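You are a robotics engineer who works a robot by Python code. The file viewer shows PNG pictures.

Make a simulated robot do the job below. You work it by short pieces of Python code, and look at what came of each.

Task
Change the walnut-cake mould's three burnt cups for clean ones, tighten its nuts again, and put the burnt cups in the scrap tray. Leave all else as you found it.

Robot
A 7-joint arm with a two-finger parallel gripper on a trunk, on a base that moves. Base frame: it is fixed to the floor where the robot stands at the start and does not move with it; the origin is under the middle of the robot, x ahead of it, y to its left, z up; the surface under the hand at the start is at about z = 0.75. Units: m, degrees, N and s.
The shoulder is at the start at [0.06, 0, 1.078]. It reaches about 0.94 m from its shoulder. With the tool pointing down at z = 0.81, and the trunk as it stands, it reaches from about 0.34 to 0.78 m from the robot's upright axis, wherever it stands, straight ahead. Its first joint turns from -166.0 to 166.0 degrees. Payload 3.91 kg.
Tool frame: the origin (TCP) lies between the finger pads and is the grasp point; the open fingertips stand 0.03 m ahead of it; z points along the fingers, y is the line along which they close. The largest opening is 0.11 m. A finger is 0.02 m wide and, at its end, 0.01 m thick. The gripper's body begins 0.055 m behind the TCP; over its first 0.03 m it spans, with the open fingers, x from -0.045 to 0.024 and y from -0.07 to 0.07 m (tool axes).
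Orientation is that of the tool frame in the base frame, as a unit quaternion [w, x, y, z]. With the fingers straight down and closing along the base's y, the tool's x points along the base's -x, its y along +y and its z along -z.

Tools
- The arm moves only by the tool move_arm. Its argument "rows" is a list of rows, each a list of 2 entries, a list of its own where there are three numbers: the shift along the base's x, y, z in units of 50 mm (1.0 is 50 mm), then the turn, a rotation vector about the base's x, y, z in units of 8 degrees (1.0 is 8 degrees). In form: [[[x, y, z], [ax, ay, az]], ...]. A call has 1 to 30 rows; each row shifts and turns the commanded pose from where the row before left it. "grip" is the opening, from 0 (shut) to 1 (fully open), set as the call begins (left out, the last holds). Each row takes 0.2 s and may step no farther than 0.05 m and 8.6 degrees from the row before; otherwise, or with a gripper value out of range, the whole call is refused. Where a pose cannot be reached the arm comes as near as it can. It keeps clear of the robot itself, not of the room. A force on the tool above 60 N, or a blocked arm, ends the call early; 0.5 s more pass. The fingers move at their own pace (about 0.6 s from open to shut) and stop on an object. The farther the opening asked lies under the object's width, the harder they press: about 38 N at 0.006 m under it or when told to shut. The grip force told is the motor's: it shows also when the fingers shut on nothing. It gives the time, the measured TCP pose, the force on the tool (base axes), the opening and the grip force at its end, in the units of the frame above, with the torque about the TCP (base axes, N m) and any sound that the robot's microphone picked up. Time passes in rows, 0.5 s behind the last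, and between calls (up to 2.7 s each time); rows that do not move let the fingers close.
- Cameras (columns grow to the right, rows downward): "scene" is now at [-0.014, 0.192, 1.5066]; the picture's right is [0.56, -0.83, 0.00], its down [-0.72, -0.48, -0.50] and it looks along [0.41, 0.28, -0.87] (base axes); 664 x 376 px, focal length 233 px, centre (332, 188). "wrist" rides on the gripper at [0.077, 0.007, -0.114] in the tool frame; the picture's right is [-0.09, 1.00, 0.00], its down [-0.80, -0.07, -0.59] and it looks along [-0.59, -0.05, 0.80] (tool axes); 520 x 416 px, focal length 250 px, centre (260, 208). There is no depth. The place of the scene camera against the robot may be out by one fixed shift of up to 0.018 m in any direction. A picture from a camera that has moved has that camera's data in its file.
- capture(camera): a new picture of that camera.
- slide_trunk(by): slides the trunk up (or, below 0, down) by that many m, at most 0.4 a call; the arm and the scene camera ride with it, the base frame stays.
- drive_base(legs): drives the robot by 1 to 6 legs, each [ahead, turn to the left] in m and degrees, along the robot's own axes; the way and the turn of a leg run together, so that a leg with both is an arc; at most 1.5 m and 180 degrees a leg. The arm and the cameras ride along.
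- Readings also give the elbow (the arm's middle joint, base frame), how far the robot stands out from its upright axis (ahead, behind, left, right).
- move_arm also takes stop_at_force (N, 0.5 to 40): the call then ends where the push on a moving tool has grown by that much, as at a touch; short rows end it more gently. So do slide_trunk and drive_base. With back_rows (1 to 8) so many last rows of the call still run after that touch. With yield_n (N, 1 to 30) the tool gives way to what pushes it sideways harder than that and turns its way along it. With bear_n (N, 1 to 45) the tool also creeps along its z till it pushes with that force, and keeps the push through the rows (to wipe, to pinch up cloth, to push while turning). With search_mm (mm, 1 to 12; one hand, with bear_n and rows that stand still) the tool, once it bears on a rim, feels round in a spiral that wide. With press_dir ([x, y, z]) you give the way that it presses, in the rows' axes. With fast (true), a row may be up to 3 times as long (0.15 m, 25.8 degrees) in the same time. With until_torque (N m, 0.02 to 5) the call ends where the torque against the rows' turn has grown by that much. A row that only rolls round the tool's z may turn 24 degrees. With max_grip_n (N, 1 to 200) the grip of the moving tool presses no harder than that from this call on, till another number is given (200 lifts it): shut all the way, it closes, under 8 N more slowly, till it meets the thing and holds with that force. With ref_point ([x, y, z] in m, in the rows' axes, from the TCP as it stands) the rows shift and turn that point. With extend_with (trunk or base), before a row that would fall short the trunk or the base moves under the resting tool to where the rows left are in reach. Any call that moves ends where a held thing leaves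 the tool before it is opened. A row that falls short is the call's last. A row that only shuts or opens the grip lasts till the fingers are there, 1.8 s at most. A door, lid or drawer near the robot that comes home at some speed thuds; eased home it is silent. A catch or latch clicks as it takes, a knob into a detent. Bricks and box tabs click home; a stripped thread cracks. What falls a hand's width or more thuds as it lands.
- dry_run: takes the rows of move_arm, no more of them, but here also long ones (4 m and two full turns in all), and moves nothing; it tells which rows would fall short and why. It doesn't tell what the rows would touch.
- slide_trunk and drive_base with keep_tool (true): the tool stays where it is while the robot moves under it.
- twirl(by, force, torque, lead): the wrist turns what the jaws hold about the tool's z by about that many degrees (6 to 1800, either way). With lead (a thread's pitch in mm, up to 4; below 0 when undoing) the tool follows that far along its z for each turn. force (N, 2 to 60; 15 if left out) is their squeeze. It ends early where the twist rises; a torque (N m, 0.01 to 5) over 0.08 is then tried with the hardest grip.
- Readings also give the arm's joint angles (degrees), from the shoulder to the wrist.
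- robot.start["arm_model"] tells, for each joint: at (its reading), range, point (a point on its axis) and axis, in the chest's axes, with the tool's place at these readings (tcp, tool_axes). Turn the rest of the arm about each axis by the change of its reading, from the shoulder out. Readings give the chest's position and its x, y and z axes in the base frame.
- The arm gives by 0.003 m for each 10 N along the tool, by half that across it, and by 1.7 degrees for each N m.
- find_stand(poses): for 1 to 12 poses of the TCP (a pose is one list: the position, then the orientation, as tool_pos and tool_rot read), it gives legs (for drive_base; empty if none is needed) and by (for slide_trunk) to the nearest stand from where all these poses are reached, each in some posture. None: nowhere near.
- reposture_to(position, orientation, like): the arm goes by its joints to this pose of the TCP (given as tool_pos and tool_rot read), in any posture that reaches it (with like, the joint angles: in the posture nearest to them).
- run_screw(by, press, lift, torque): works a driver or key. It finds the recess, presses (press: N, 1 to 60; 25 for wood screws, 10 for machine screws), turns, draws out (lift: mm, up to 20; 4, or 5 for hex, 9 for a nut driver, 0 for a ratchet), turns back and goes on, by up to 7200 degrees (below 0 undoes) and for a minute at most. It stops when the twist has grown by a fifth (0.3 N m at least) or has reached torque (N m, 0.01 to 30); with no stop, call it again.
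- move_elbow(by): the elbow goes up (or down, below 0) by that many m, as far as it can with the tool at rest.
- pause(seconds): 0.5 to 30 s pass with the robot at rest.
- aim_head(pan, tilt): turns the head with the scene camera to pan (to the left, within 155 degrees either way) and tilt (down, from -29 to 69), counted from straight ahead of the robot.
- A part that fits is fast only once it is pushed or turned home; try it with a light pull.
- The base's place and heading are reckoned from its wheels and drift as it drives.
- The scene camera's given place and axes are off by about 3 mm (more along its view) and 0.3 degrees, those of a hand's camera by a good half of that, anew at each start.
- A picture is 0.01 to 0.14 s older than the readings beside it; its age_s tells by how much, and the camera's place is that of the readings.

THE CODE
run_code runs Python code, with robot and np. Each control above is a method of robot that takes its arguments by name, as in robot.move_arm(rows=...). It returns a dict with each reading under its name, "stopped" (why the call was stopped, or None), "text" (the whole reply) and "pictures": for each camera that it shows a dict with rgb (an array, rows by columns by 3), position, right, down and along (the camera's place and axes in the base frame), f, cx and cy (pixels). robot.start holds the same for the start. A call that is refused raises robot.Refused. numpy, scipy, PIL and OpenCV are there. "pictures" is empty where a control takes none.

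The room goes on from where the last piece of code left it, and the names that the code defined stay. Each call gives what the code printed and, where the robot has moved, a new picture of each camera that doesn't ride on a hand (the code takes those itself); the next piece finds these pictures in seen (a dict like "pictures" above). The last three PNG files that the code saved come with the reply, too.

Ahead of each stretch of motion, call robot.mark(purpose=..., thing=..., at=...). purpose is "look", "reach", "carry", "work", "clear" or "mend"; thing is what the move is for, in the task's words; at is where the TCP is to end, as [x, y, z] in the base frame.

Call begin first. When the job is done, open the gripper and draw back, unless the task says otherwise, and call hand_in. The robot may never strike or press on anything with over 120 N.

Request:
begin()

```text
The code runs in /workdir/runs/start0.
clock: 0.0
tool_pos: [0.4631, -0.1242, 1.0666]
tool_rot: [0.0, 0.0, 1.0, 0.0]
contact_force: [0.2, 1.1, 0.0]
moment: [0.02, -0.02, -0.03]
opening: 0.1101
gripper_force: 0.0
joint angles: [13.4, 11.7, -4.1, 113.7, 1.0, 54.7, -18.0]
elbow: [0.1714, -0.0313, 1.4434]
trunk travel left (down, up): [-0.523, 0.087]
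robot x, y, heading: [-0.0024, 0.0001, 0.0]
stands out: [0.517, 0.25, 0.275, 0.258]
chest position: [-0.0002, -0.0, 1.0781]
chest axes: [[1.0, 0.0, 0.0], [0.0, 1.0, 0.0], [0.0, 0.0, 1.0]]
head pan, tilt: [33.8, 60.3]
at 0 s; pictures: scene
```

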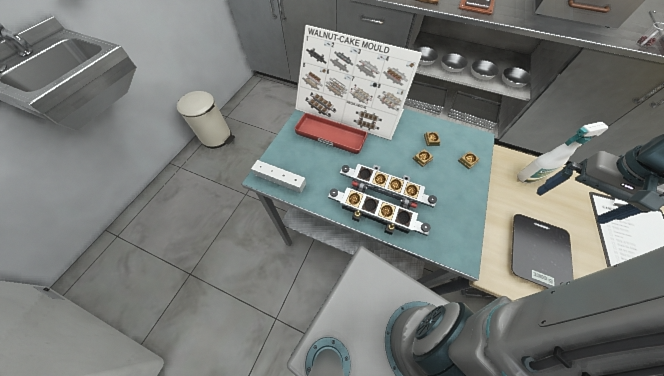

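```python
import numpy as np, cv2
from PIL import Image
print(robot.start.keys())
print(robot.start['arm_model'])
s=robot.capture(camera='scene'); w=robot.capture(camera='wrist')
print(s['text']); print(w['text'])
S=s['pictures']['scene']; W=w['pictures']['wrist']
for P in (S,W): print({k:v for k,v in P.items() if k!='rgb'})
def crop(P,x0,y0,x1,y1,k,name):
    im=Image.fromarray(P['rgb']).crop((x0,y0,x1,y1)).resize(((x1-x0)*k,(y1-y0)*k),Image.LANCZOS); im.save(name)
crop(S,280,15,440,160,7,'board.png'); crop(S,240,110,500,290,5,'table.png'); crop(W,0,0,520,416,2,'w.png')
```

```text
dict_keys(['stopped', 'text', 'clock', 'tool_pos', 'tool_rot', 'contact_force', 'moment', 'opening', 'gripper_force', 'joint angles', 'elbow', 'trunk travel left (down, up)', 'robot x, y, heading', 'stands out', 'chest position', 'chest axes', 'head pan, tilt', 'pictures', 'arm_model'])
{'at': [13.41, 11.68, -4.08, 113.69, 1.0, 54.65, -17.98], 'range': [[-164.0, 164.0], [-84.0, 118.0], [-147.0, 147.0], [2.0, 147.0], [-164.0, 164.0], [-115.0, 115.0], [-172.0, 172.0]], 'point': [[0.06, 0.0, -0.1599], [0.06, 0.0, 0.0001], [0.0824, -0.0054, 0.1117], [0.1701, -0.0291, 0.3646], [0.278, -0.0634, 0.3306], [0.4626, -0.1234, 0.193], [0.4626, -0.1234, 0.123]], 'axis': [[0.0, 0.0, -1.0], [0.2319, 0.9727, 0.0], [0.1969, -0.047, 0.9793], [0.2991, 0.9541, -0.0144], [0.7759, -0.2519, -0.5784], [0.3087, 0.9512, -0.0002], [0.0001, -0.0002, -1.0]], 'slides': [False, False, False, False, False, False, False], 'tcp': [0.4626, -0.1234, -0.012], 'tool_axes': [[-1.0, 0.0001, -0.0001], [0.0001, 1.0, -0.0002], [0.0001, -0.0002, -1.0]]}
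taken
taken
{'position': array([-0.014 ,  0.192 ,  1.5066]), 'right': array([ 0.5568, -0.8306,  0.    ]), 'down': array([-0.7216, -0.4838, -0.4952]), 'along': array([ 0.4114,  0.2758, -0.8688]), 'f': 233.3, 'cx': 332.0, 'cy': 188.0, 'age_s': 0.03}
{'position': array([ 0.3864, -0.1172,  1.1788]), 'right': array([ 0.0891,  0.996 , -0.0014]), 'down': array([ 0.801 , -0.0709,  0.5944]), 'along': array([ 0.592 , -0.0541, -0.8041]), 'f': 249.7, 'cx': 260.0, 'cy': 208.0, 'age_s': 0.04}
at 0 s; pictures: board.png, table.png, w.png
```

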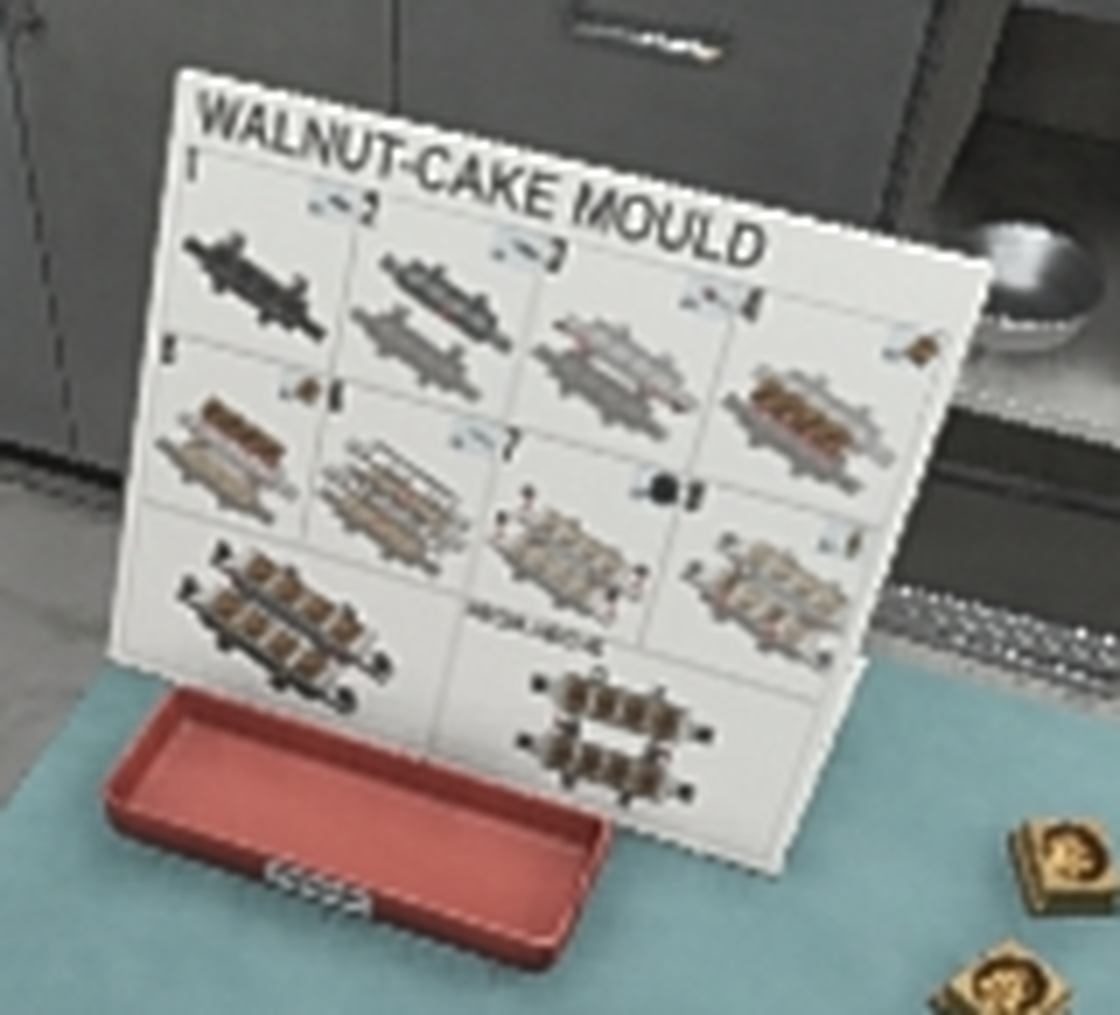

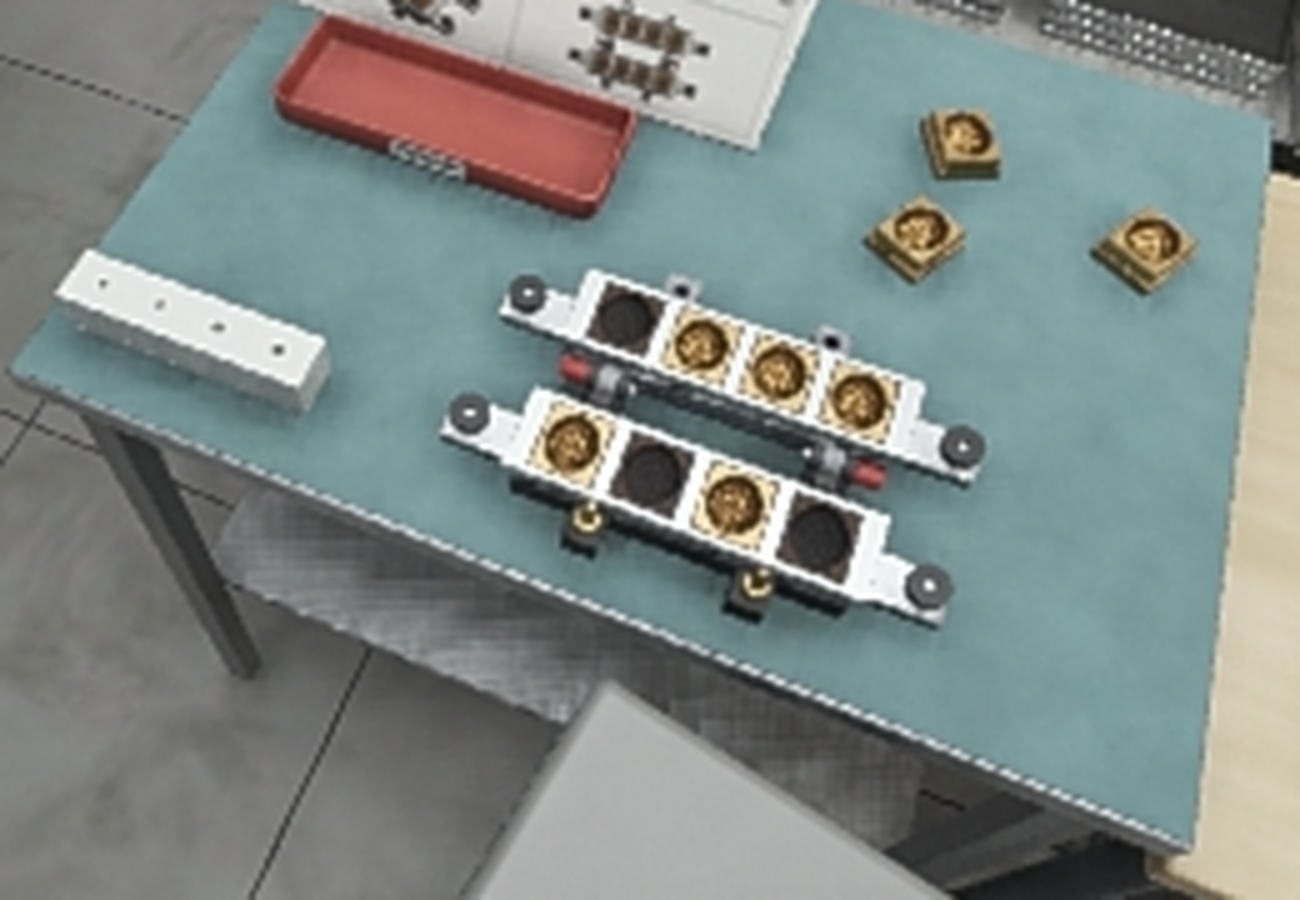

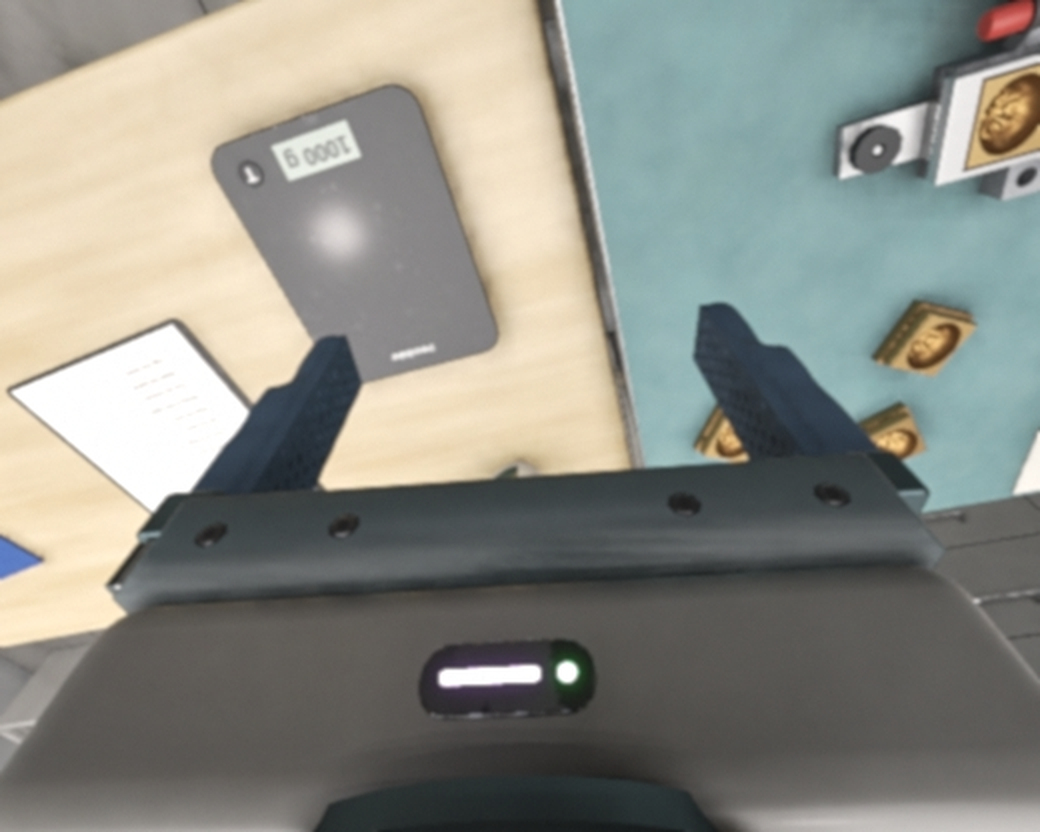

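```python
def ray(P,u,v):
    d=np.array(P['along'])+np.array(P['right'])*(u-P['cx'])/P['f']+np.array(P['down'])*(v-P['cy'])/P['f']
    return np.array(P['position']),d/np.linalg.norm(d)
def onz(P,u,v,z):
    o,d=ray(P,u,v); return o+d*(z-o[2])/d[2]
def proj(P,X):
    X=np.asarray(X,float)-P['position']; zz=X@P['along']
    return np.stack([P['cx']+P['f']*(X@P['right'])/zz,P['cy']+P['f']*(X@P['down'])/zz],-1)
def tri(obs):
    A=np.zeros((3,3));b=np.zeros(3)
    for P,u,v in obs:
        o,d=ray(P,u,v);M=np.eye(3)-np.outer(d,d);A+=M;b+=M@o
    X=np.linalg.solve(A,b)
    return X,[np.round(proj(P,X)-[u,v],1) for P,u,v in obs]
np.set_printoptions(precision=4,suppress=True,linewidth=160)
def t5(x,y): return 240+x/5,110+y/5
print(tri([(S,*t5(962,446)),(W,877/2,149/2)]))
print(tri([(S,*t5(920,230)),(W,938/2,343/2)]))
print(tri([(S,*t5(860,400)),(W,1010/2,118/2)]))
for n,(x,y,z) in dict(nFL=(527,292,.8),nFR=(962,446,.8),nNL=(469,412,.8),nNR=(929,586,.8),c1=(920,230,.77),c2=(965,133,.77),c3=(1150,240,.77),h1=(102,284,.78),h4=(278,350,.78),tr1=(278,95,.77),tr2=(595,205,.77),tr3=(637,115,.77),tr4=(325,15,.77),tc1=(12,372,.75),tc2=(1190,850,.75),tc3=(1270,125,.75),bo=(757,148,.75)).items():
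    print(n,onz(S,*t5(x,y),z))
def rect(P,z,x0,x1,y0,y1,res,name=None):
    # top view: up=+x, left=+y
    xs=np.arange(x1,x0,-res); ys=np.arange(y1,y0,-res)
    X,Y=np.meshgrid(xs,ys,indexing='ij'); uv=proj(P,np.stack([X,Y,np.full_like(X,z)],-1))
    im=cv2.remap(P['rgb'],(uv[...,0]-.5).astype(np.float32),(uv[...,1]-.5).astype(np.float32),cv2.INTER_CUBIC)
    if name: Image.fromarray(im).save(name)
    return im
_=rect(S,0.77,0.15,0.85,-0.2,0.7,0.0007,'top.png')
```

```text
(array([0.4617, 0.1099, 0.8147]), [array([-0. ,  0.6]), array([0.8, 1.3])])
(array([0.611 , 0.204 , 0.8179]), [array([-0.2,  0.5]), array([0.5, 1.2])])
(array([0.4501, 0.1807, 0.8233]), [array([-0.1,  0.7]), array([1. , 1.6])])
nFL [0.4165 0.4216 0.8   ]
nFR [0.4739 0.109  0.8   ]
nNL [0.3095 0.4014 0.8   ]
nNR [0.3675 0.0885 0.8   ]
c1 [0.6574 0.2054 0.77  ]
c2 [0.7728 0.2141 0.77  ]
c3 [0.7486 0.0517 0.77  ]
h1 [0.256  0.6989 0.78  ]
h4 [0.2839 0.5519 0.78  ]
tr1 [0.4883 0.7148 0.77  ]
tr2 [0.5362 0.431  0.77  ]
tr3 [0.6383 0.4504 0.77  ]
tr4 [0.587  0.7395 0.77  ]
tc1 [0.1694 0.7211 0.75  ]
tc2 [ 0.3239 -0.1171  0.75  ]
tc3 [0.9483 0.0009 0.75  ]
bo [0.6802 0.3547 0.75  ]
at 0 s; pictures: top.png
```

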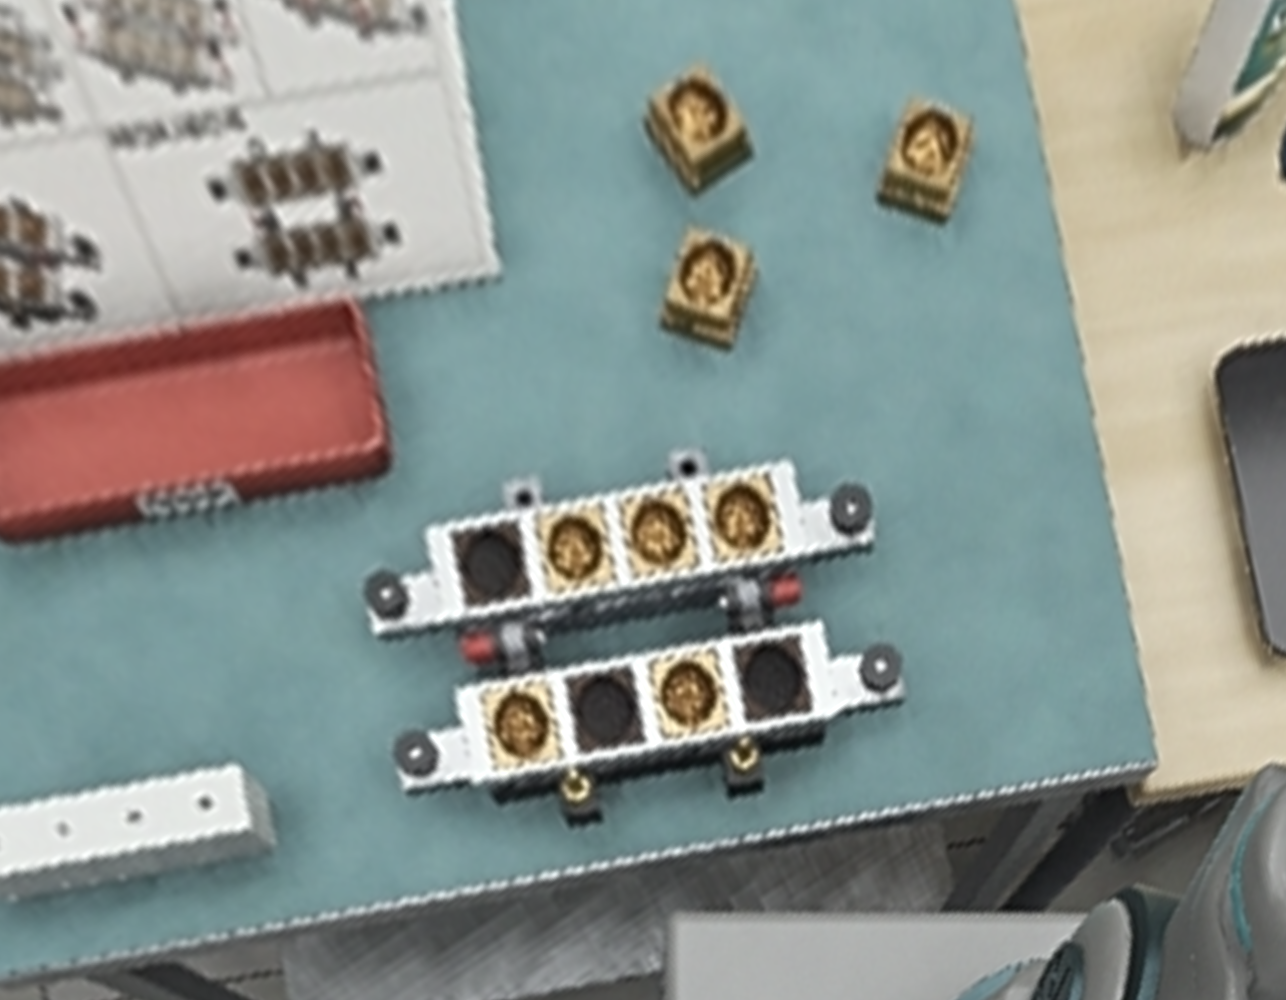

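```python
from scipy.spatial.transform import Rotation as Rot, Slerp
R0=Rot.from_quat([0,1,0,0])
def q2R(q): return Rot.from_quat([q[1],q[2],q[3],q[0]])
def R2q(R): q=R.as_quat(); return [float(q[3]),float(q[0]),float(q[1]),float(q[2])]
def Ry(yaw): return Rot.from_euler('z',yaw,degrees=True)*R0
st=dict(last=robot.start)
def cur(): 
    r=st['last']; return np.array(r['tool_pos'],float),q2R(r['tool_rot'])
def yawof(R):
    m=(R*R0.inv()).as_matrix(); return np.degrees(np.arctan2(m[1,0],m[0,0]))
def rep(r,tag=''):
    st['last']=r; p,R=cur()
    print(tag,'t=%.1f'%r['clock'],'pos',p,'yaw %.1f'%yawof(R),'z',R.as_matrix()[:,2],'F',r['contact_force'],'M',r['moment'],'open',r['opening'],'gf',r['gripper_force'],'stop',r['stopped'])
    for k in r:
        if k not in robot.start and k!='pictures': print('   ',k,':',r[k])
    return r
def mkrows(wps,step=0.04,astep=7.5,start=None,blend=0.0):
    p,R=start if start else cur()
    P=[p];Rs=[R]
    for w in wps:
        P.append(np.array(w[0],float)); Rs.append(Rs[-1] if w[1] is None else (w[1] if isinstance(w[1],Rot) else Ry(w[1])))
    rows=[]
    for i in range(1,len(P)):
        stp=wps[i-1][2] if len(wps[i-1])>2 else step
        d=P[i]-P[i-1]; rv=(Rs[i]*Rs[i-1].inv()).as_rotvec(degrees=True)
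        n=max(1,int(np.ceil(max(np.linalg.norm(d)/stp,np.linalg.norm(rv)/astep)-1e-6)))
        rows+= [[(d/n/0.05).tolist(),(rv/n/8).tolist()] for _ in range(n)]
    return rows
Z=[[0,0,0],[0,0,0]]
def go(wps,step=0.04,astep=7.5,still=0,tag='',start=None,**kw):
    rows=mkrows(wps,step,astep,start)+[Z]*still
    assert len(rows)<=30,len(rows)
    return rep(robot.move_arm(rows=rows,**kw),tag)
pics={}
def snap(name,k=2,cam='wrist',save=True):
    P=robot.capture(camera=cam)['pictures'][cam]; P=dict(P); P['tcp']=cur(); pics[name]=P
    if save: crop(P,0,0,P['rgb'].shape[1],P['rgb'].shape[0],k,name+'.png')
    return P
robot.mark(purpose='reach',thing='near left nut of the mould',at=[0.36,0.22,0.98])
r=go([([0.36,0.22,0.98],10.5)],still=1,grip=0.45)
print(r['text'])
A=snap('A',3)
```

```text
t=2.7 pos [0.3621 0.2216 0.9771] yaw 10.4 z [-0.002  -0.0002 -1.    ] F [-0.3, 0.0, 0.2] M [0.0, 0.03, 0.01] open 0.0497 gf 0.1 stop None
    joints allow a turn about the tool's z of : [210.0, -260.0]
clock: 2.7
tool_pos: [0.3621, 0.2216, 0.9771]
tool_rot: [-0.001, -0.091, 0.996, 0.0]
contact_force: [-0.3, 0.0, 0.2]
moment: [0.0, 0.03, 0.01]
opening: 0.0497
gripper_force: 0.1
joint angles: [-22.4, 14.7, 15.2, 128.1, -6.0, 37.8, 31.6]
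elbow: [0.1766, 0.0616, 1.4357]
joints allow a turn about the tool's z of: [210.0, -260.0]
trunk travel left (down, up): [-0.523, 0.087]
robot x, y, heading: [-0.0024, 0.0001, 0.0]
stands out: [0.422, 0.25, 0.28, 0.258]
chest position: [-0.0001, 0.0002, 1.0781]
chest axes: [[1.0, 0.0, -0.0001], [0.0, 1.0, -0.0003], [0.0001, 0.0003, 1.0]]
head pan, tilt: [33.8, 60.3]
at 3 s; pictures: scene, A.png
```

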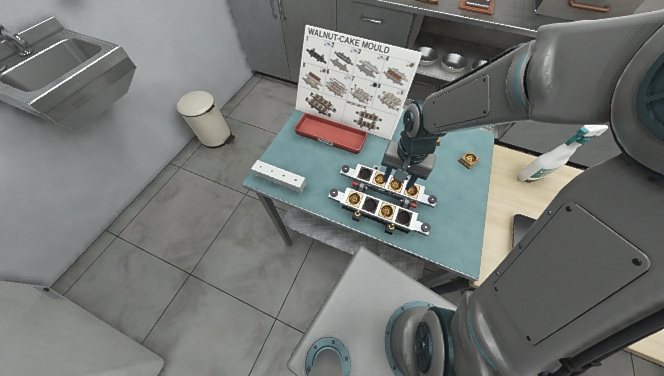

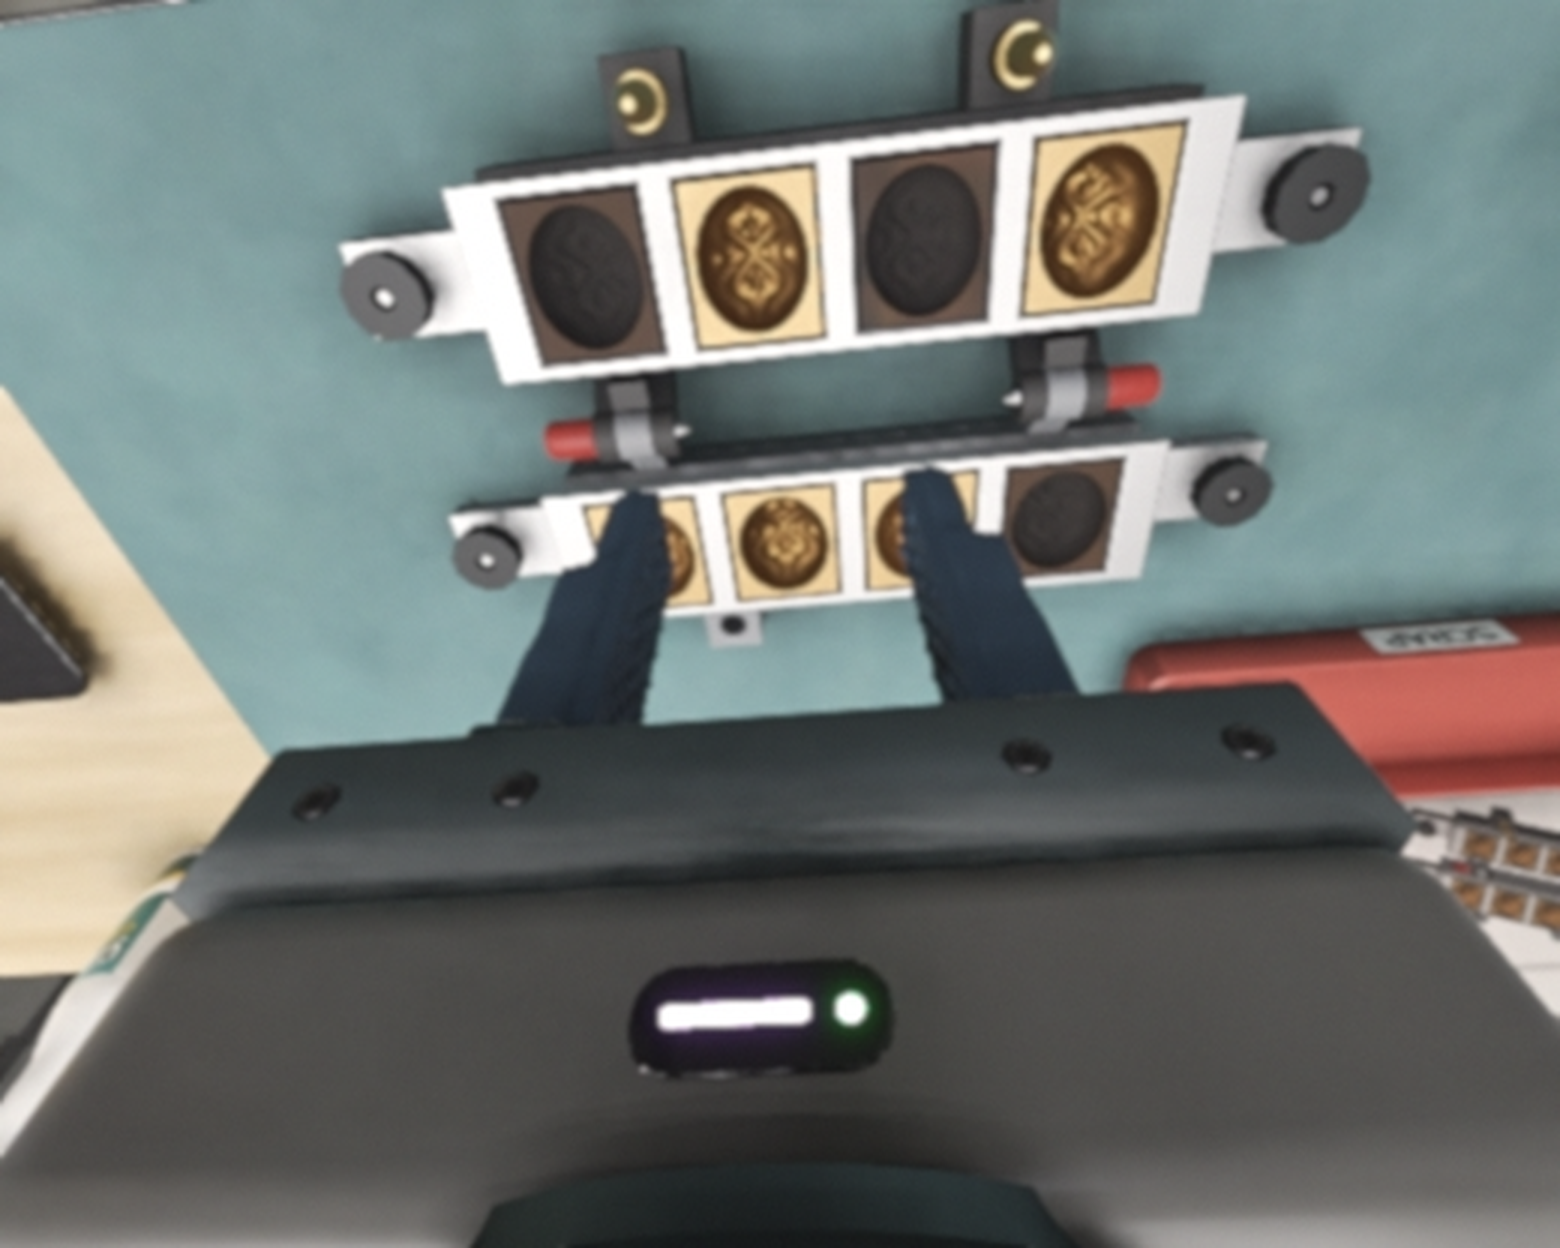

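```python
def a3(x,y): return x/3,y/3
print('FR stud',tri([(A,*a3(486,560)),(W,877/2,149/2)]))
print('FR stud S',tri([(A,*a3(486,560)),(S,*t5(962,446))]))
print('FL stud',tri([(A,*a3(1233,494)),(S,*t5(527,292))]))
print('NL stud',tri([(A,*a3(1319,195)),(S,*t5(469,412))]))
print('NR stud',tri([(A,*a3(384,297)),(S,*t5(929,586))]))
print('far frame corner',tri([(A,*a3(541,497)),(W,940/2,68/2)]))
print('far tab corner',tri([(A,*a3(449,514)),(W,838/2,127/2)]))
def multi(items,name,k=8,half=32):
    tiles=[]
    for P,u,v in items:
        u=int(round(u));v=int(round(v))
        im=Image.fromarray(P['rgb']).crop((u-half,v-half,u+half,v+half)).resize((2*half*k,2*half*k),Image.BICUBIC); tiles.append(np.array(im)); print('tile origin',u-half,v-half)
    n=len(tiles); c=min(n,3); rr=(n+c-1)//c
    tiles+= [np.zeros_like(tiles[0])]*(rr*c-n)
    Image.fromarray(np.vstack([np.hstack(tiles[i*c:(i+1)*c]) for i in range(rr)])).save(name)
multi([(A,135,97),(A,432,65),(A,168,182),(A,405,163),(W,445,72),(W,462,170)],'m.png')
crop(W,400,0,520,120,9,'w2.png')
```

```text
FR stud (array([0.4599, 0.1051, 0.8211]), [array([-0.3, -0.8]), array([0.3, 0.8])])
FR stud S (array([0.447 , 0.1136, 0.8408]), [array([ 0.2, -0.9]), array([ 0.2, -0.3])])
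FL stud (array([0.4118, 0.4192, 0.8043]), [array([0.4, 1.5]), array([-0.1,  0.5])])
NL stud (array([0.3023, 0.3958, 0.8105]), [array([1.9, 2.4]), array([0.2, 0.9])])
NR stud (array([0.3539, 0.0913, 0.8294]), [array([ 1.6, -1.9]), array([ 0.8, -0.3])])
far frame corner (array([0.4231, 0.13  , 0.8219]), [array([-1.8, -4.4]), array([1.3, 4.7])])
far tab corner (array([0.4481, 0.0859, 0.8047]), [array([-0.5, -1.1]), array([0.4, 1.2])])
tile origin 103 65
tile origin 400 33
tile origin 136 150
tile origin 373 131
tile origin 413 40
tile origin 430 138
at 3 s; pictures: m.png, w2.png
```

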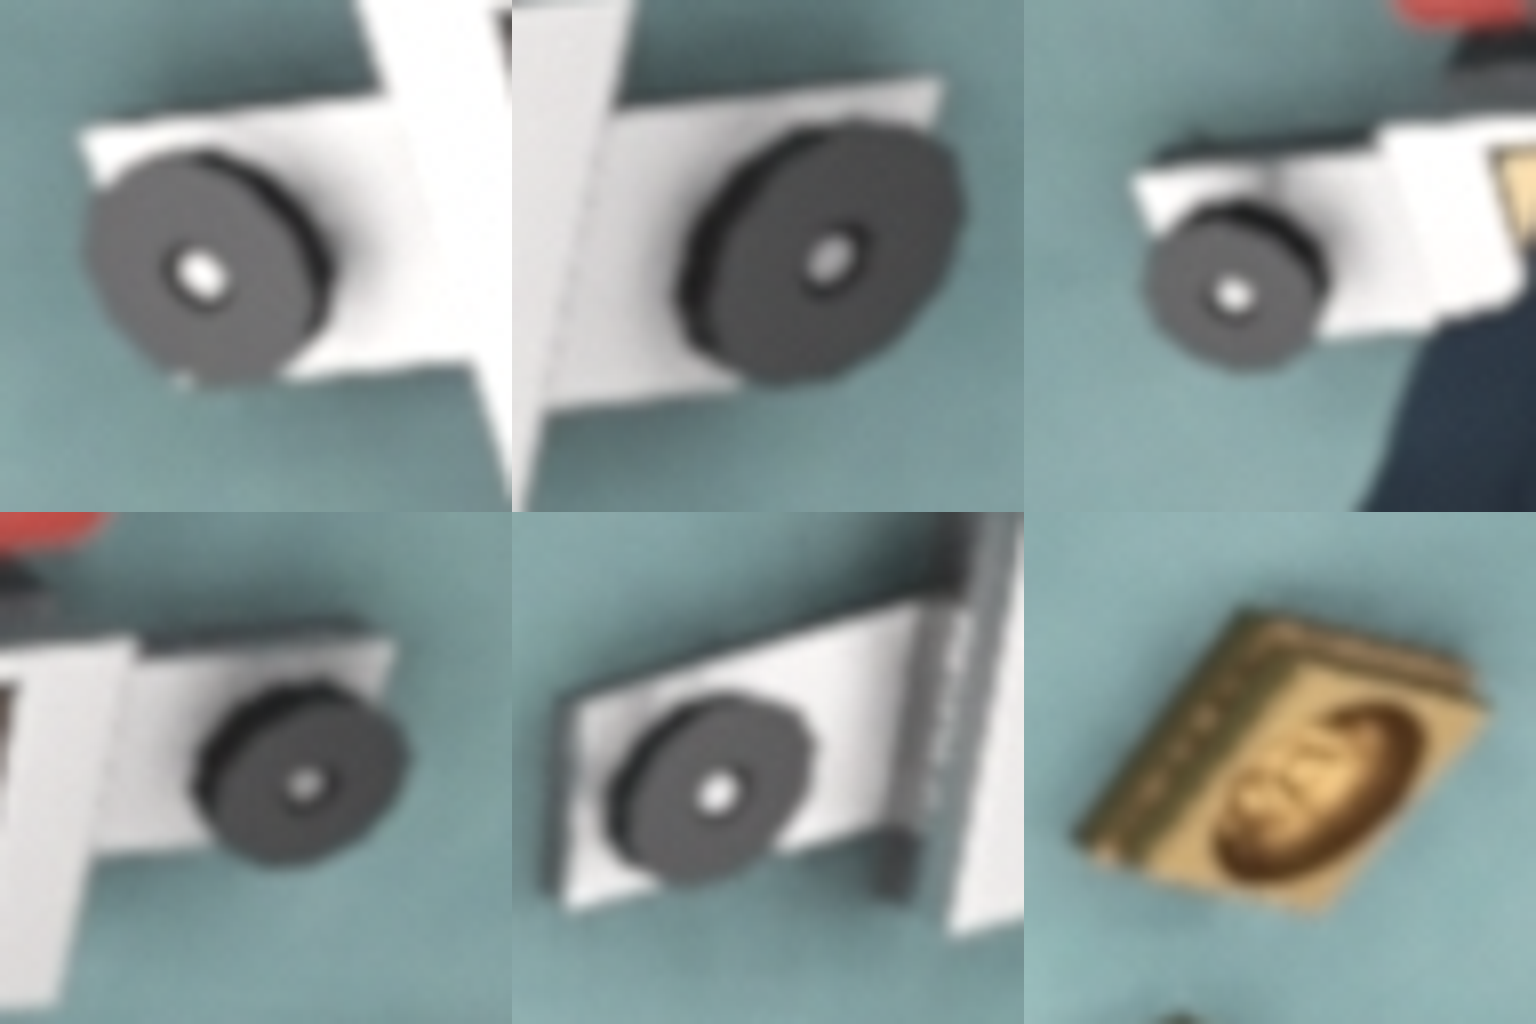

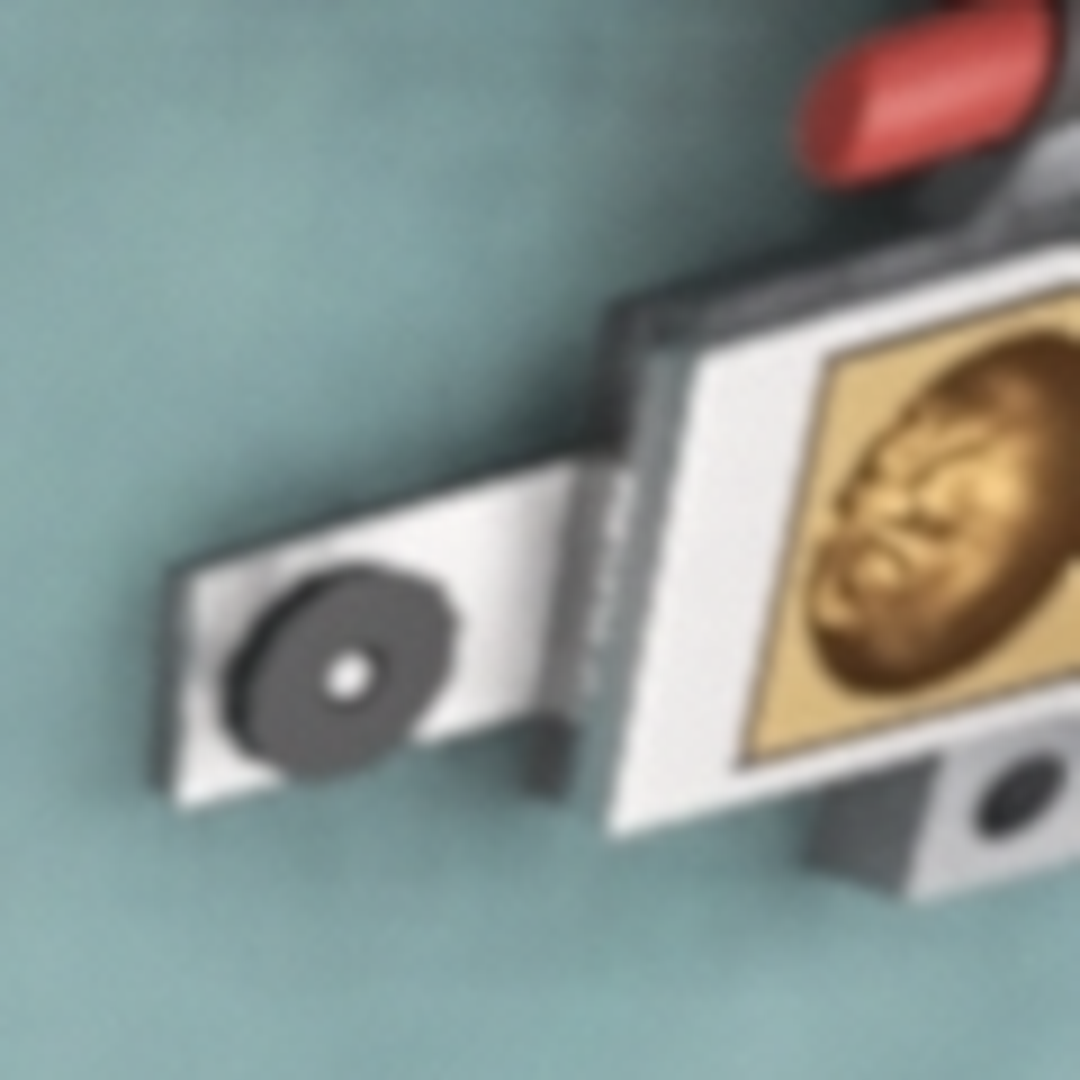

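```python
obsA=dict(NR=(103+202/8,65+274/8),NL=(400+(829-512)/8,33+258/8),FR=(136+(1234-1024)/8,150+294/8),FL=(373+304/8,131+(785-512)/8))
for k,v in obsA.items(): print(k,onz(A,*v,0.820))
p=onz(A,*obsA['NL'],0.820)
robot.mark(purpose='reach',thing='near left nut of the mould',at=[p[0],p[1],0.90])
r=go([([p[0],p[1],0.90],10.5)],still=2)
B=snap('B',3)
```

```text
NR [0.3587 0.0851 0.82  ]
NL [0.3002 0.3869 0.82  ]
FR [0.4619 0.1052 0.82  ]
FL [0.4036 0.4069 0.82  ]
 t=4.6 pos [0.3002 0.3848 0.9004] yaw 10.3 z [ 0.0042 -0.0016 -1.    ] F [-0.6, 0.2, 0.1] M [0.01, 0.03, -0.01] open 0.0497 gf 0.1 stop None
    mean force : [-0.05, 0.43, -0.36]
    joints allow a turn about the tool's z of : [180.0, -280.0]
at 5 s; pictures: scene, B.png
```

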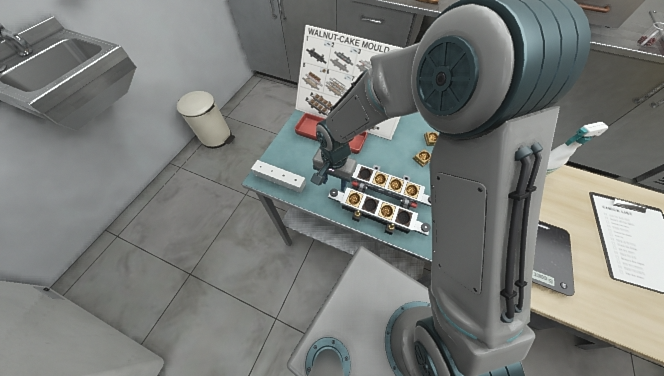

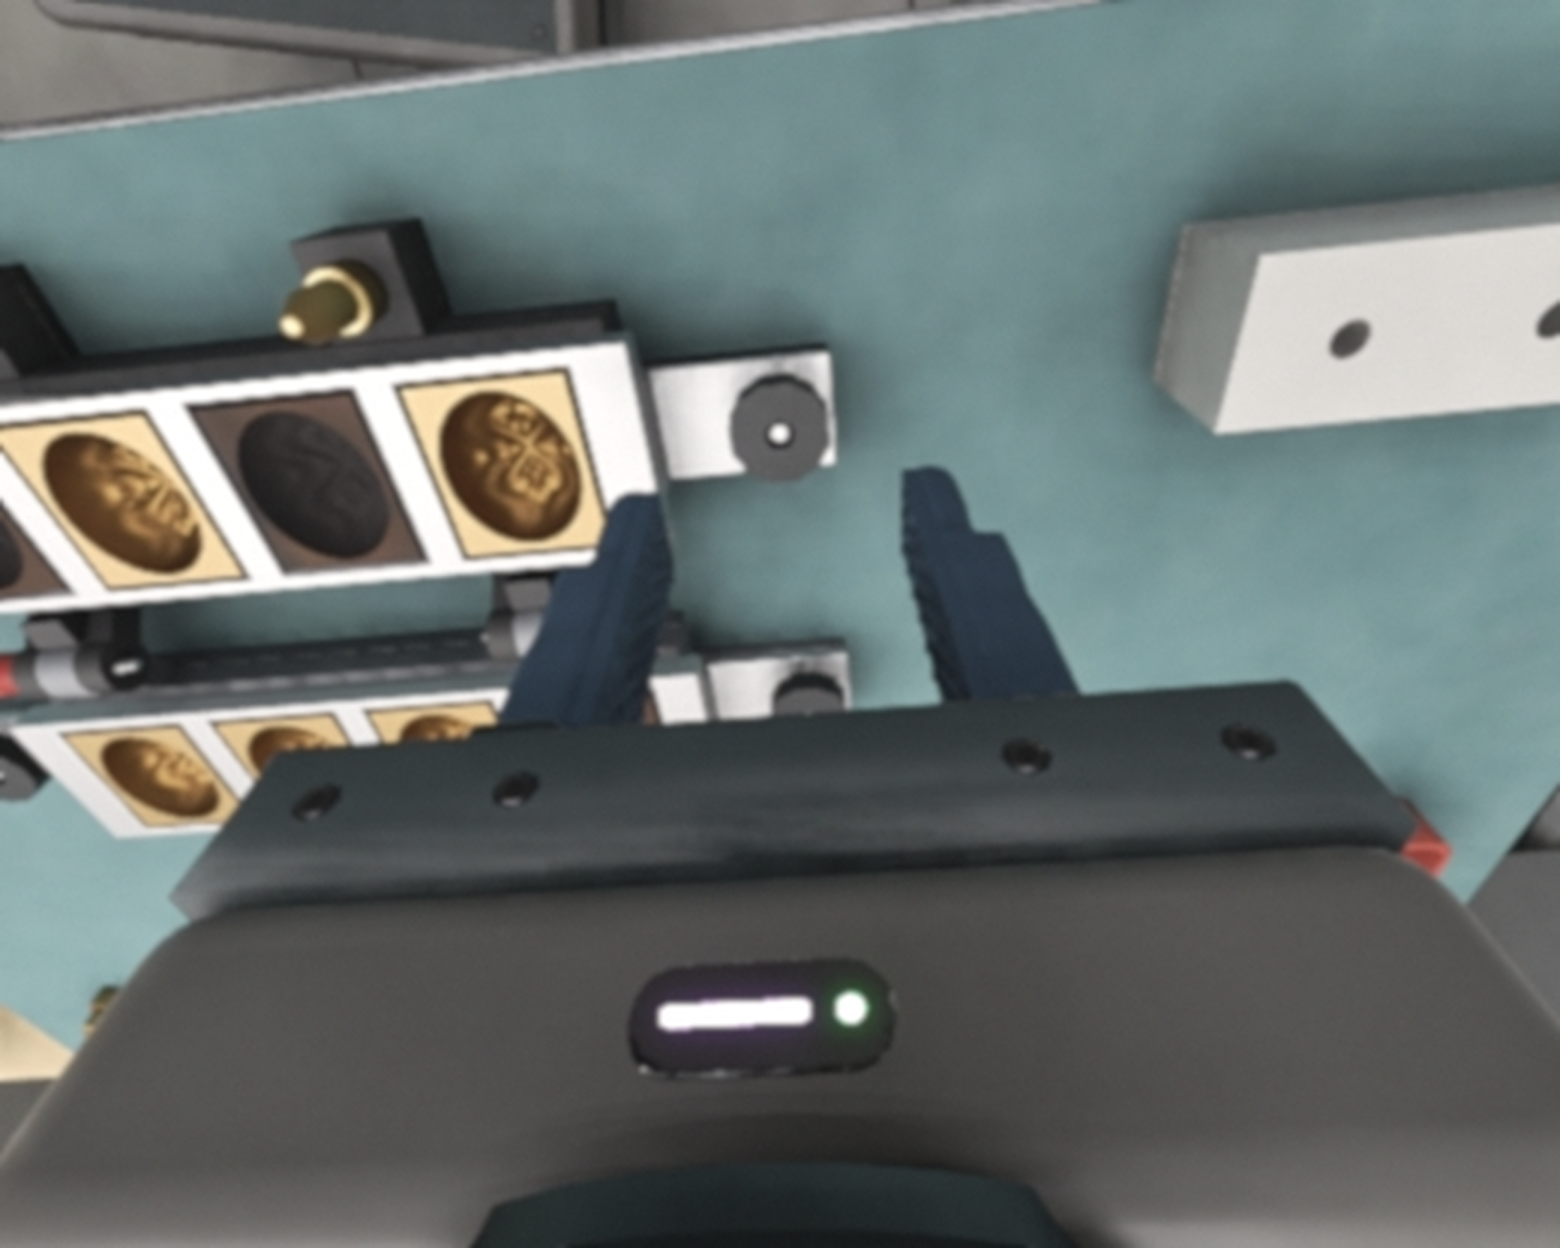

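```python
def blob(P,u,v,rad=3.5,sign=1):
    g=P['rgb'].astype(float).mean(2)*sign
    for _ in range(4):
        yy,xx=np.mgrid[0:g.shape[0],0:g.shape[1]]; m=(xx+.5-u)**2+(yy+.5-v)**2<rad**2
        w=g[m]-np.percentile(g[m],30); w[w<0]=0; w=w**1.5
        u=(w*(xx[m]+.5)).sum()/w.sum(); v=(w*(yy[m]+.5)).sum()/w.sum()
    return u,v
print('NL',tri([(A,*blob(A,*obsA['NL'])),(B,*blob(B,*a3(779,433)))]))
pairs={'frame NL near corner':((1245,96),(627,342)),'tab NL near':((1361,128),(830,350)),'cup4 a':((1186,122),(568,369)),'cup4 b':((1035,139),(397,387)),'cup4 c':((1021,315),(466,559)),'cup3 a':((999,143),(355,390)),'cup3 b':((851,159),(188,407)),'cup3 c':((856,333),(283,573)),'cup3 d':((986,320),(428,562)),'cup2 a':((816,165),(150,410)),'cup2 d':((827,338),(247,578)),'pin':((1042,53),(291,324)),'lug':((966,12),(292,242)),'farframe':((1169,441),(698,673)),'fartab':((1266,441),(846,653)),'farcup1':((585,506),(62,733)),'hinge tip':((683,431),(128,666)),'base corner':((1201,86),(614,301))}
for k,(a,b) in pairs.items(): print(k,tri([(A,*a3(*a)),(B,*a3(*b))]))
print('block',tri([(B,*a3(1350,339)),(S,*t5(278,350))]))
crop(B,180,80,300,200,9,'b2.png')
```

```text
NL (array([0.3006, 0.3849, 0.824 ]), [array([0.2, 0.7]), array([-0.3, -0.8])])
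frame NL near corner (array([0.2784, 0.3464, 0.8311]), [array([0.1, 0.9]), array([-0.4, -1. ])])
tab NL near (array([0.282 , 0.3968, 0.8104]), [array([0. , 0.4]), array([-0.1, -0.4])])
cup4 a (array([0.2859, 0.332 , 0.8315]), [array([0.1, 1. ]), array([-0.5, -1.1])])
cup4 b (array([0.2942, 0.2897, 0.8315]), [array([0.2, 1.2]), array([-0.7, -1.2])])
cup4 c (array([0.3423, 0.2993, 0.8325]), [array([0.3, 1. ]), array([-0.6, -1.1])])
cup3 a (array([0.296 , 0.2794, 0.8317]), [array([0.2, 1. ]), array([-0.6, -1.1])])
cup3 b (array([0.3041, 0.2368, 0.8318]), [array([0.3, 1.2]), array([-0.9, -1.2])])
cup3 c (array([0.3529, 0.2458, 0.8318]), [array([0.2, 0.7]), array([-0.4, -0.7])])
cup3 d (array([0.3449, 0.2882, 0.832 ]), [array([0.3, 0.8]), array([-0.5, -0.9])])
cup2 a (array([0.3064, 0.2266, 0.8312]), [array([0.2, 0.9]), array([-0.6, -0.9])])
cup2 d (array([0.3548, 0.2361, 0.8333]), [array([0.1, 0.5]), array([-0.3, -0.5])])
pin (array([0.2751, 0.2801, 0.8514]), [array([0.1, 1.1]), array([-0.7, -1.1])])
lug (array([0.2667, 0.2653, 0.8172]), [array([0.1, 1.2]), array([-0.7, -1.2])])
farframe (array([0.3803, 0.3662, 0.831 ]), [array([0.2, 0.4]), array([-0.2, -0.5])])
fartab (array([0.3839, 0.416 , 0.8108]), [array([0.1, 0.2]), array([-0.1, -0.3])])
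farcup1 (array([0.4267, 0.1514, 0.8317]), [array([0.3, 0.6]), array([-0.5, -0.7])])
hinge tip (array([0.3917, 0.1887, 0.834 ]), [array([0.2, 0.5]), array([-0.4, -0.5])])
base corner (array([0.2755, 0.3407, 0.8125]), [array([-0.1, -0.9]), array([0.4, 1. ])])
block (array([0.268 , 0.5336, 0.8131]), [array([1.4, 2.9]), array([0. , 0.7])])
at 5 s; pictures: b2.png
```

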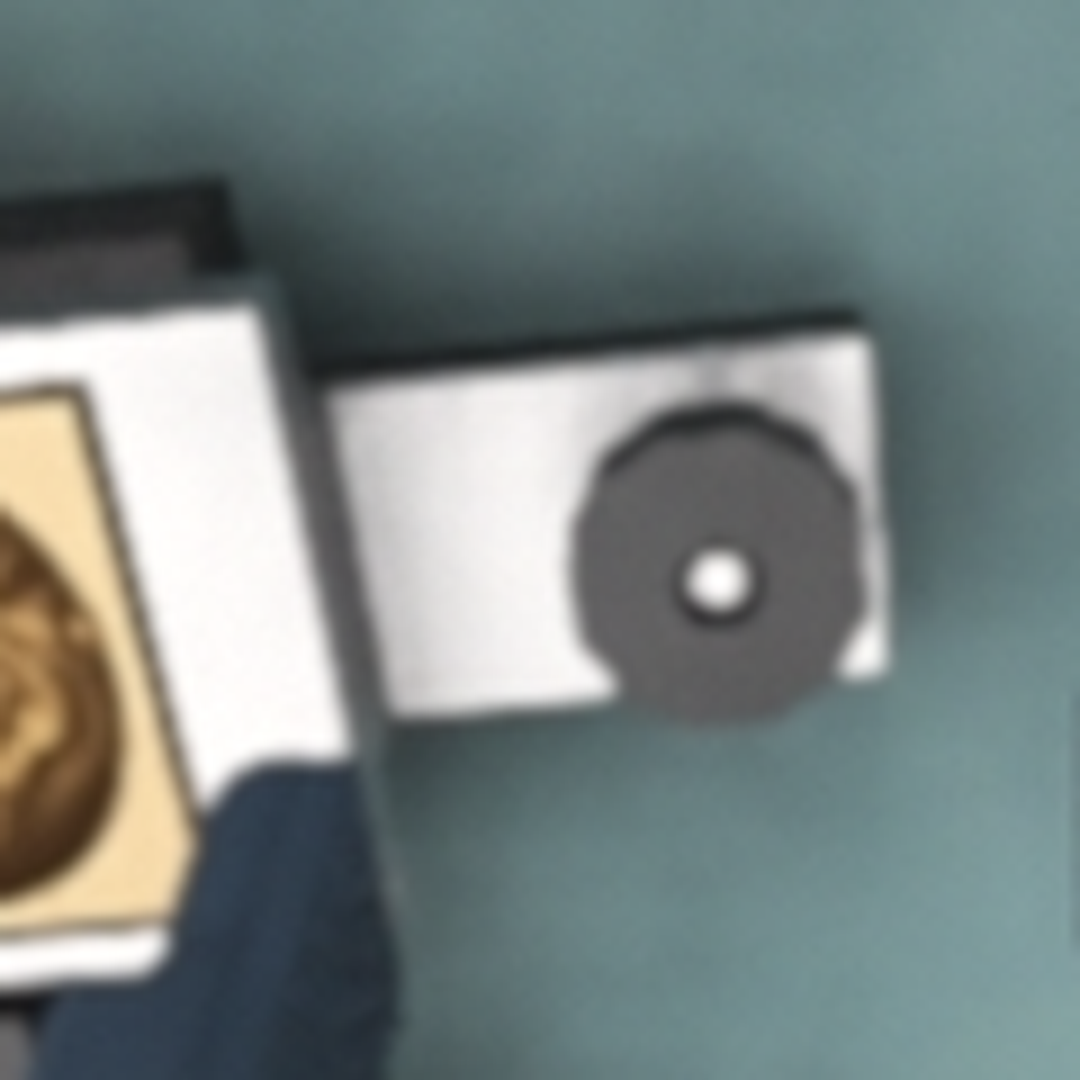

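```python
def overlay(P,polys,name,box=None,k=6):
    x0,y0,x1,y1=box or (0,0,P['rgb'].shape[1],P['rgb'].shape[0])
    im=np.array(Image.fromarray(P['rgb']).crop((x0,y0,x1,y1)).resize(((x1-x0)*k,(y1-y0)*k),Image.BICUBIC))
    for pl in polys:
        uv=(proj(P,np.array(pl))-[x0,y0])*k
        if len(uv)==1: cv2.circle(im,tuple(np.round(uv[0]).astype(int).tolist()),3,(255,0,0),-1)
        else: cv2.polylines(im,[np.round(uv).astype(np.int32)],True,(255,0,0),1,cv2.LINE_AA)
    Image.fromarray(im).save(name)
def tool2w(P,X): p,R=P['tcp']; return p+R.apply(X)
def fingers(P,op):
    return [tool2w(P,[[.01,s*op/2,.03],[-.01,s*op/2,.03],[-.01,s*op/2,-.02],[.01,s*op/2,-.02]]) for s in(1,-1)]+[tool2w(P,[[0,0,.03]])]
def circ(c,r,n=36): a=np.linspace(0,2*np.pi,n,endpoint=False); return np.array(c)+r*np.stack([np.cos(a),np.sin(a),0*a],-1)
overlay(B,fingers(B,0.0497)+[circ([0.3006,0.3849,0.8255],0.012),circ([0.3006,0.3849,0.8205],0.012)],'o.png',(160,100,380,260))
for P in (A,B):
    p,R=P['tcp']; print(R.inv().apply(P['position']-p),R.inv().apply(P['right']),R.inv().apply(P['down']),R.inv().apply(P['along']))
```

```text
[ 0.0779  0.0058 -0.1146] [-0.0895  0.996  -0.0015] [-0.8009 -0.0728 -0.5943] [-0.5921 -0.052   0.8042]
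[ 0.0764  0.0069 -0.1142] [-0.0863  0.9963 -0.0013] [-0.8019 -0.0703 -0.5934] [-0.5913 -0.0501  0.805 ]
at 5 s; pictures: o.png
```

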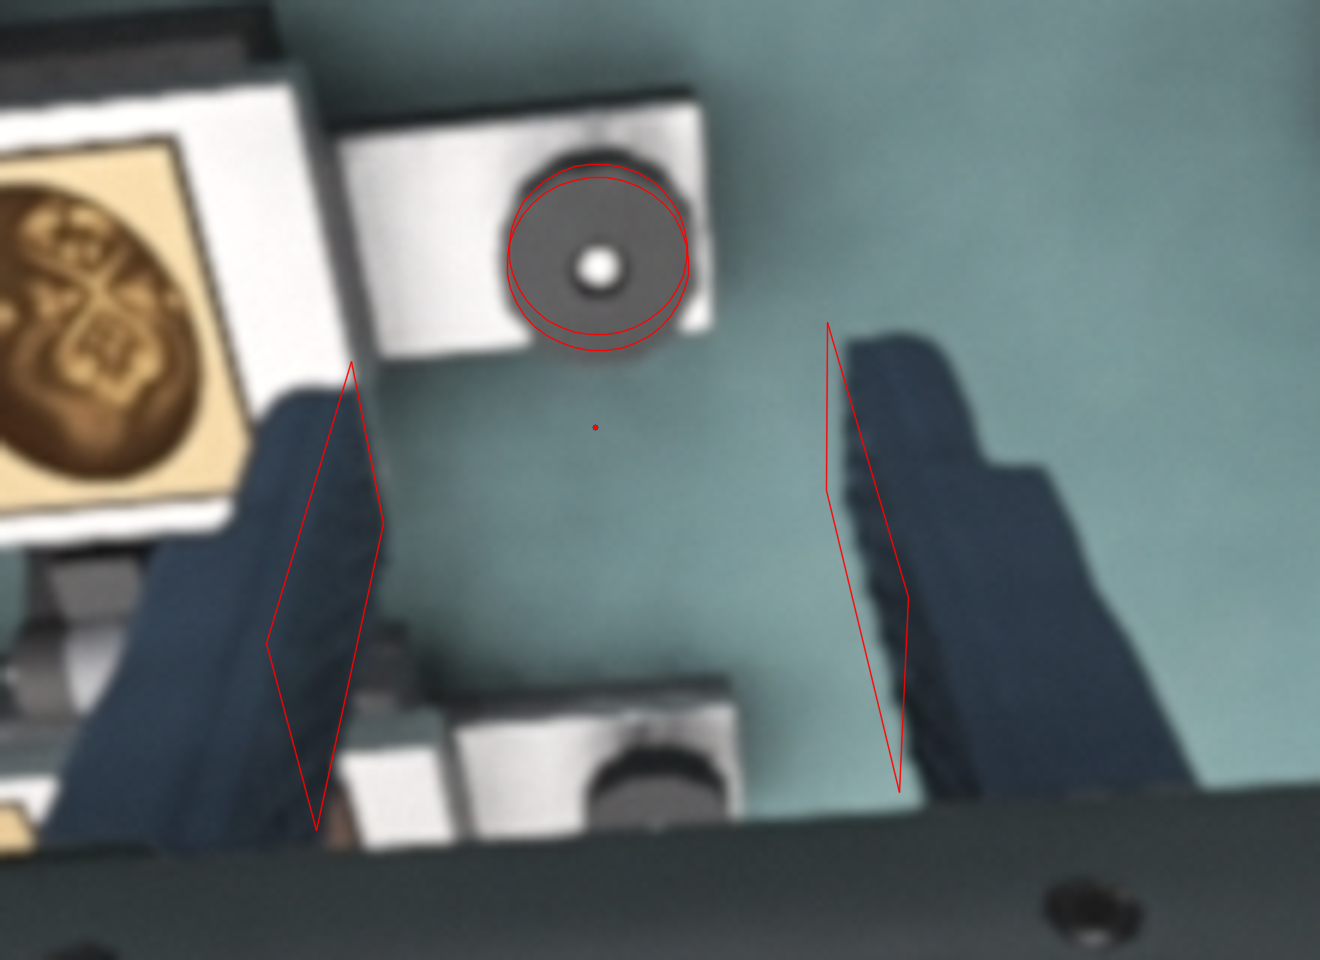

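```python
robot.mark(purpose='reach',thing='near left nut of the mould',at=[0.3006,0.385,0.843])
r=go([([0.3006,0.385,0.872],100.8)],astep=8.4,still=2,grip=0.35)
C=snap('C',3)
p,R=C['tcp']; P=C; print(R.inv().apply(P['position']-p),R.inv().apply(P['right']),R.inv().apply(P['down']),R.inv().apply(P['along']))
overlay(C,fingers(C,r['opening'])+[circ([0.3006,0.3849,0.8255],0.013),circ([0.3006,0.3849,0.8205],0.013)],'o.png',(160,70,380,230))
print(r['joint angles'])
```

```text
t=7.4 pos [0.2974 0.3865 0.8728] yaw 100.9 z [-0.001  -0.0044 -1.    ] F [-0.2, 0.7, -0.3] M [-0.02, -0.01, 0.01] open 0.0384 gf 0.0 stop None
    mean force : [0.34, 0.02, 0.21]
    joints allow a turn about the tool's z of : [270.0, -190.0]
[ 0.0773  0.0059 -0.1151] [-0.0864  0.9962  0.0013] [-0.8002 -0.0686 -0.5957] [-0.5933 -0.0526  0.8033]
[-31.5, 40.7, 33.8, 115.5, -38.8, 35.6, -9.3]
at 7 s; pictures: scene, C.png, o.png
```

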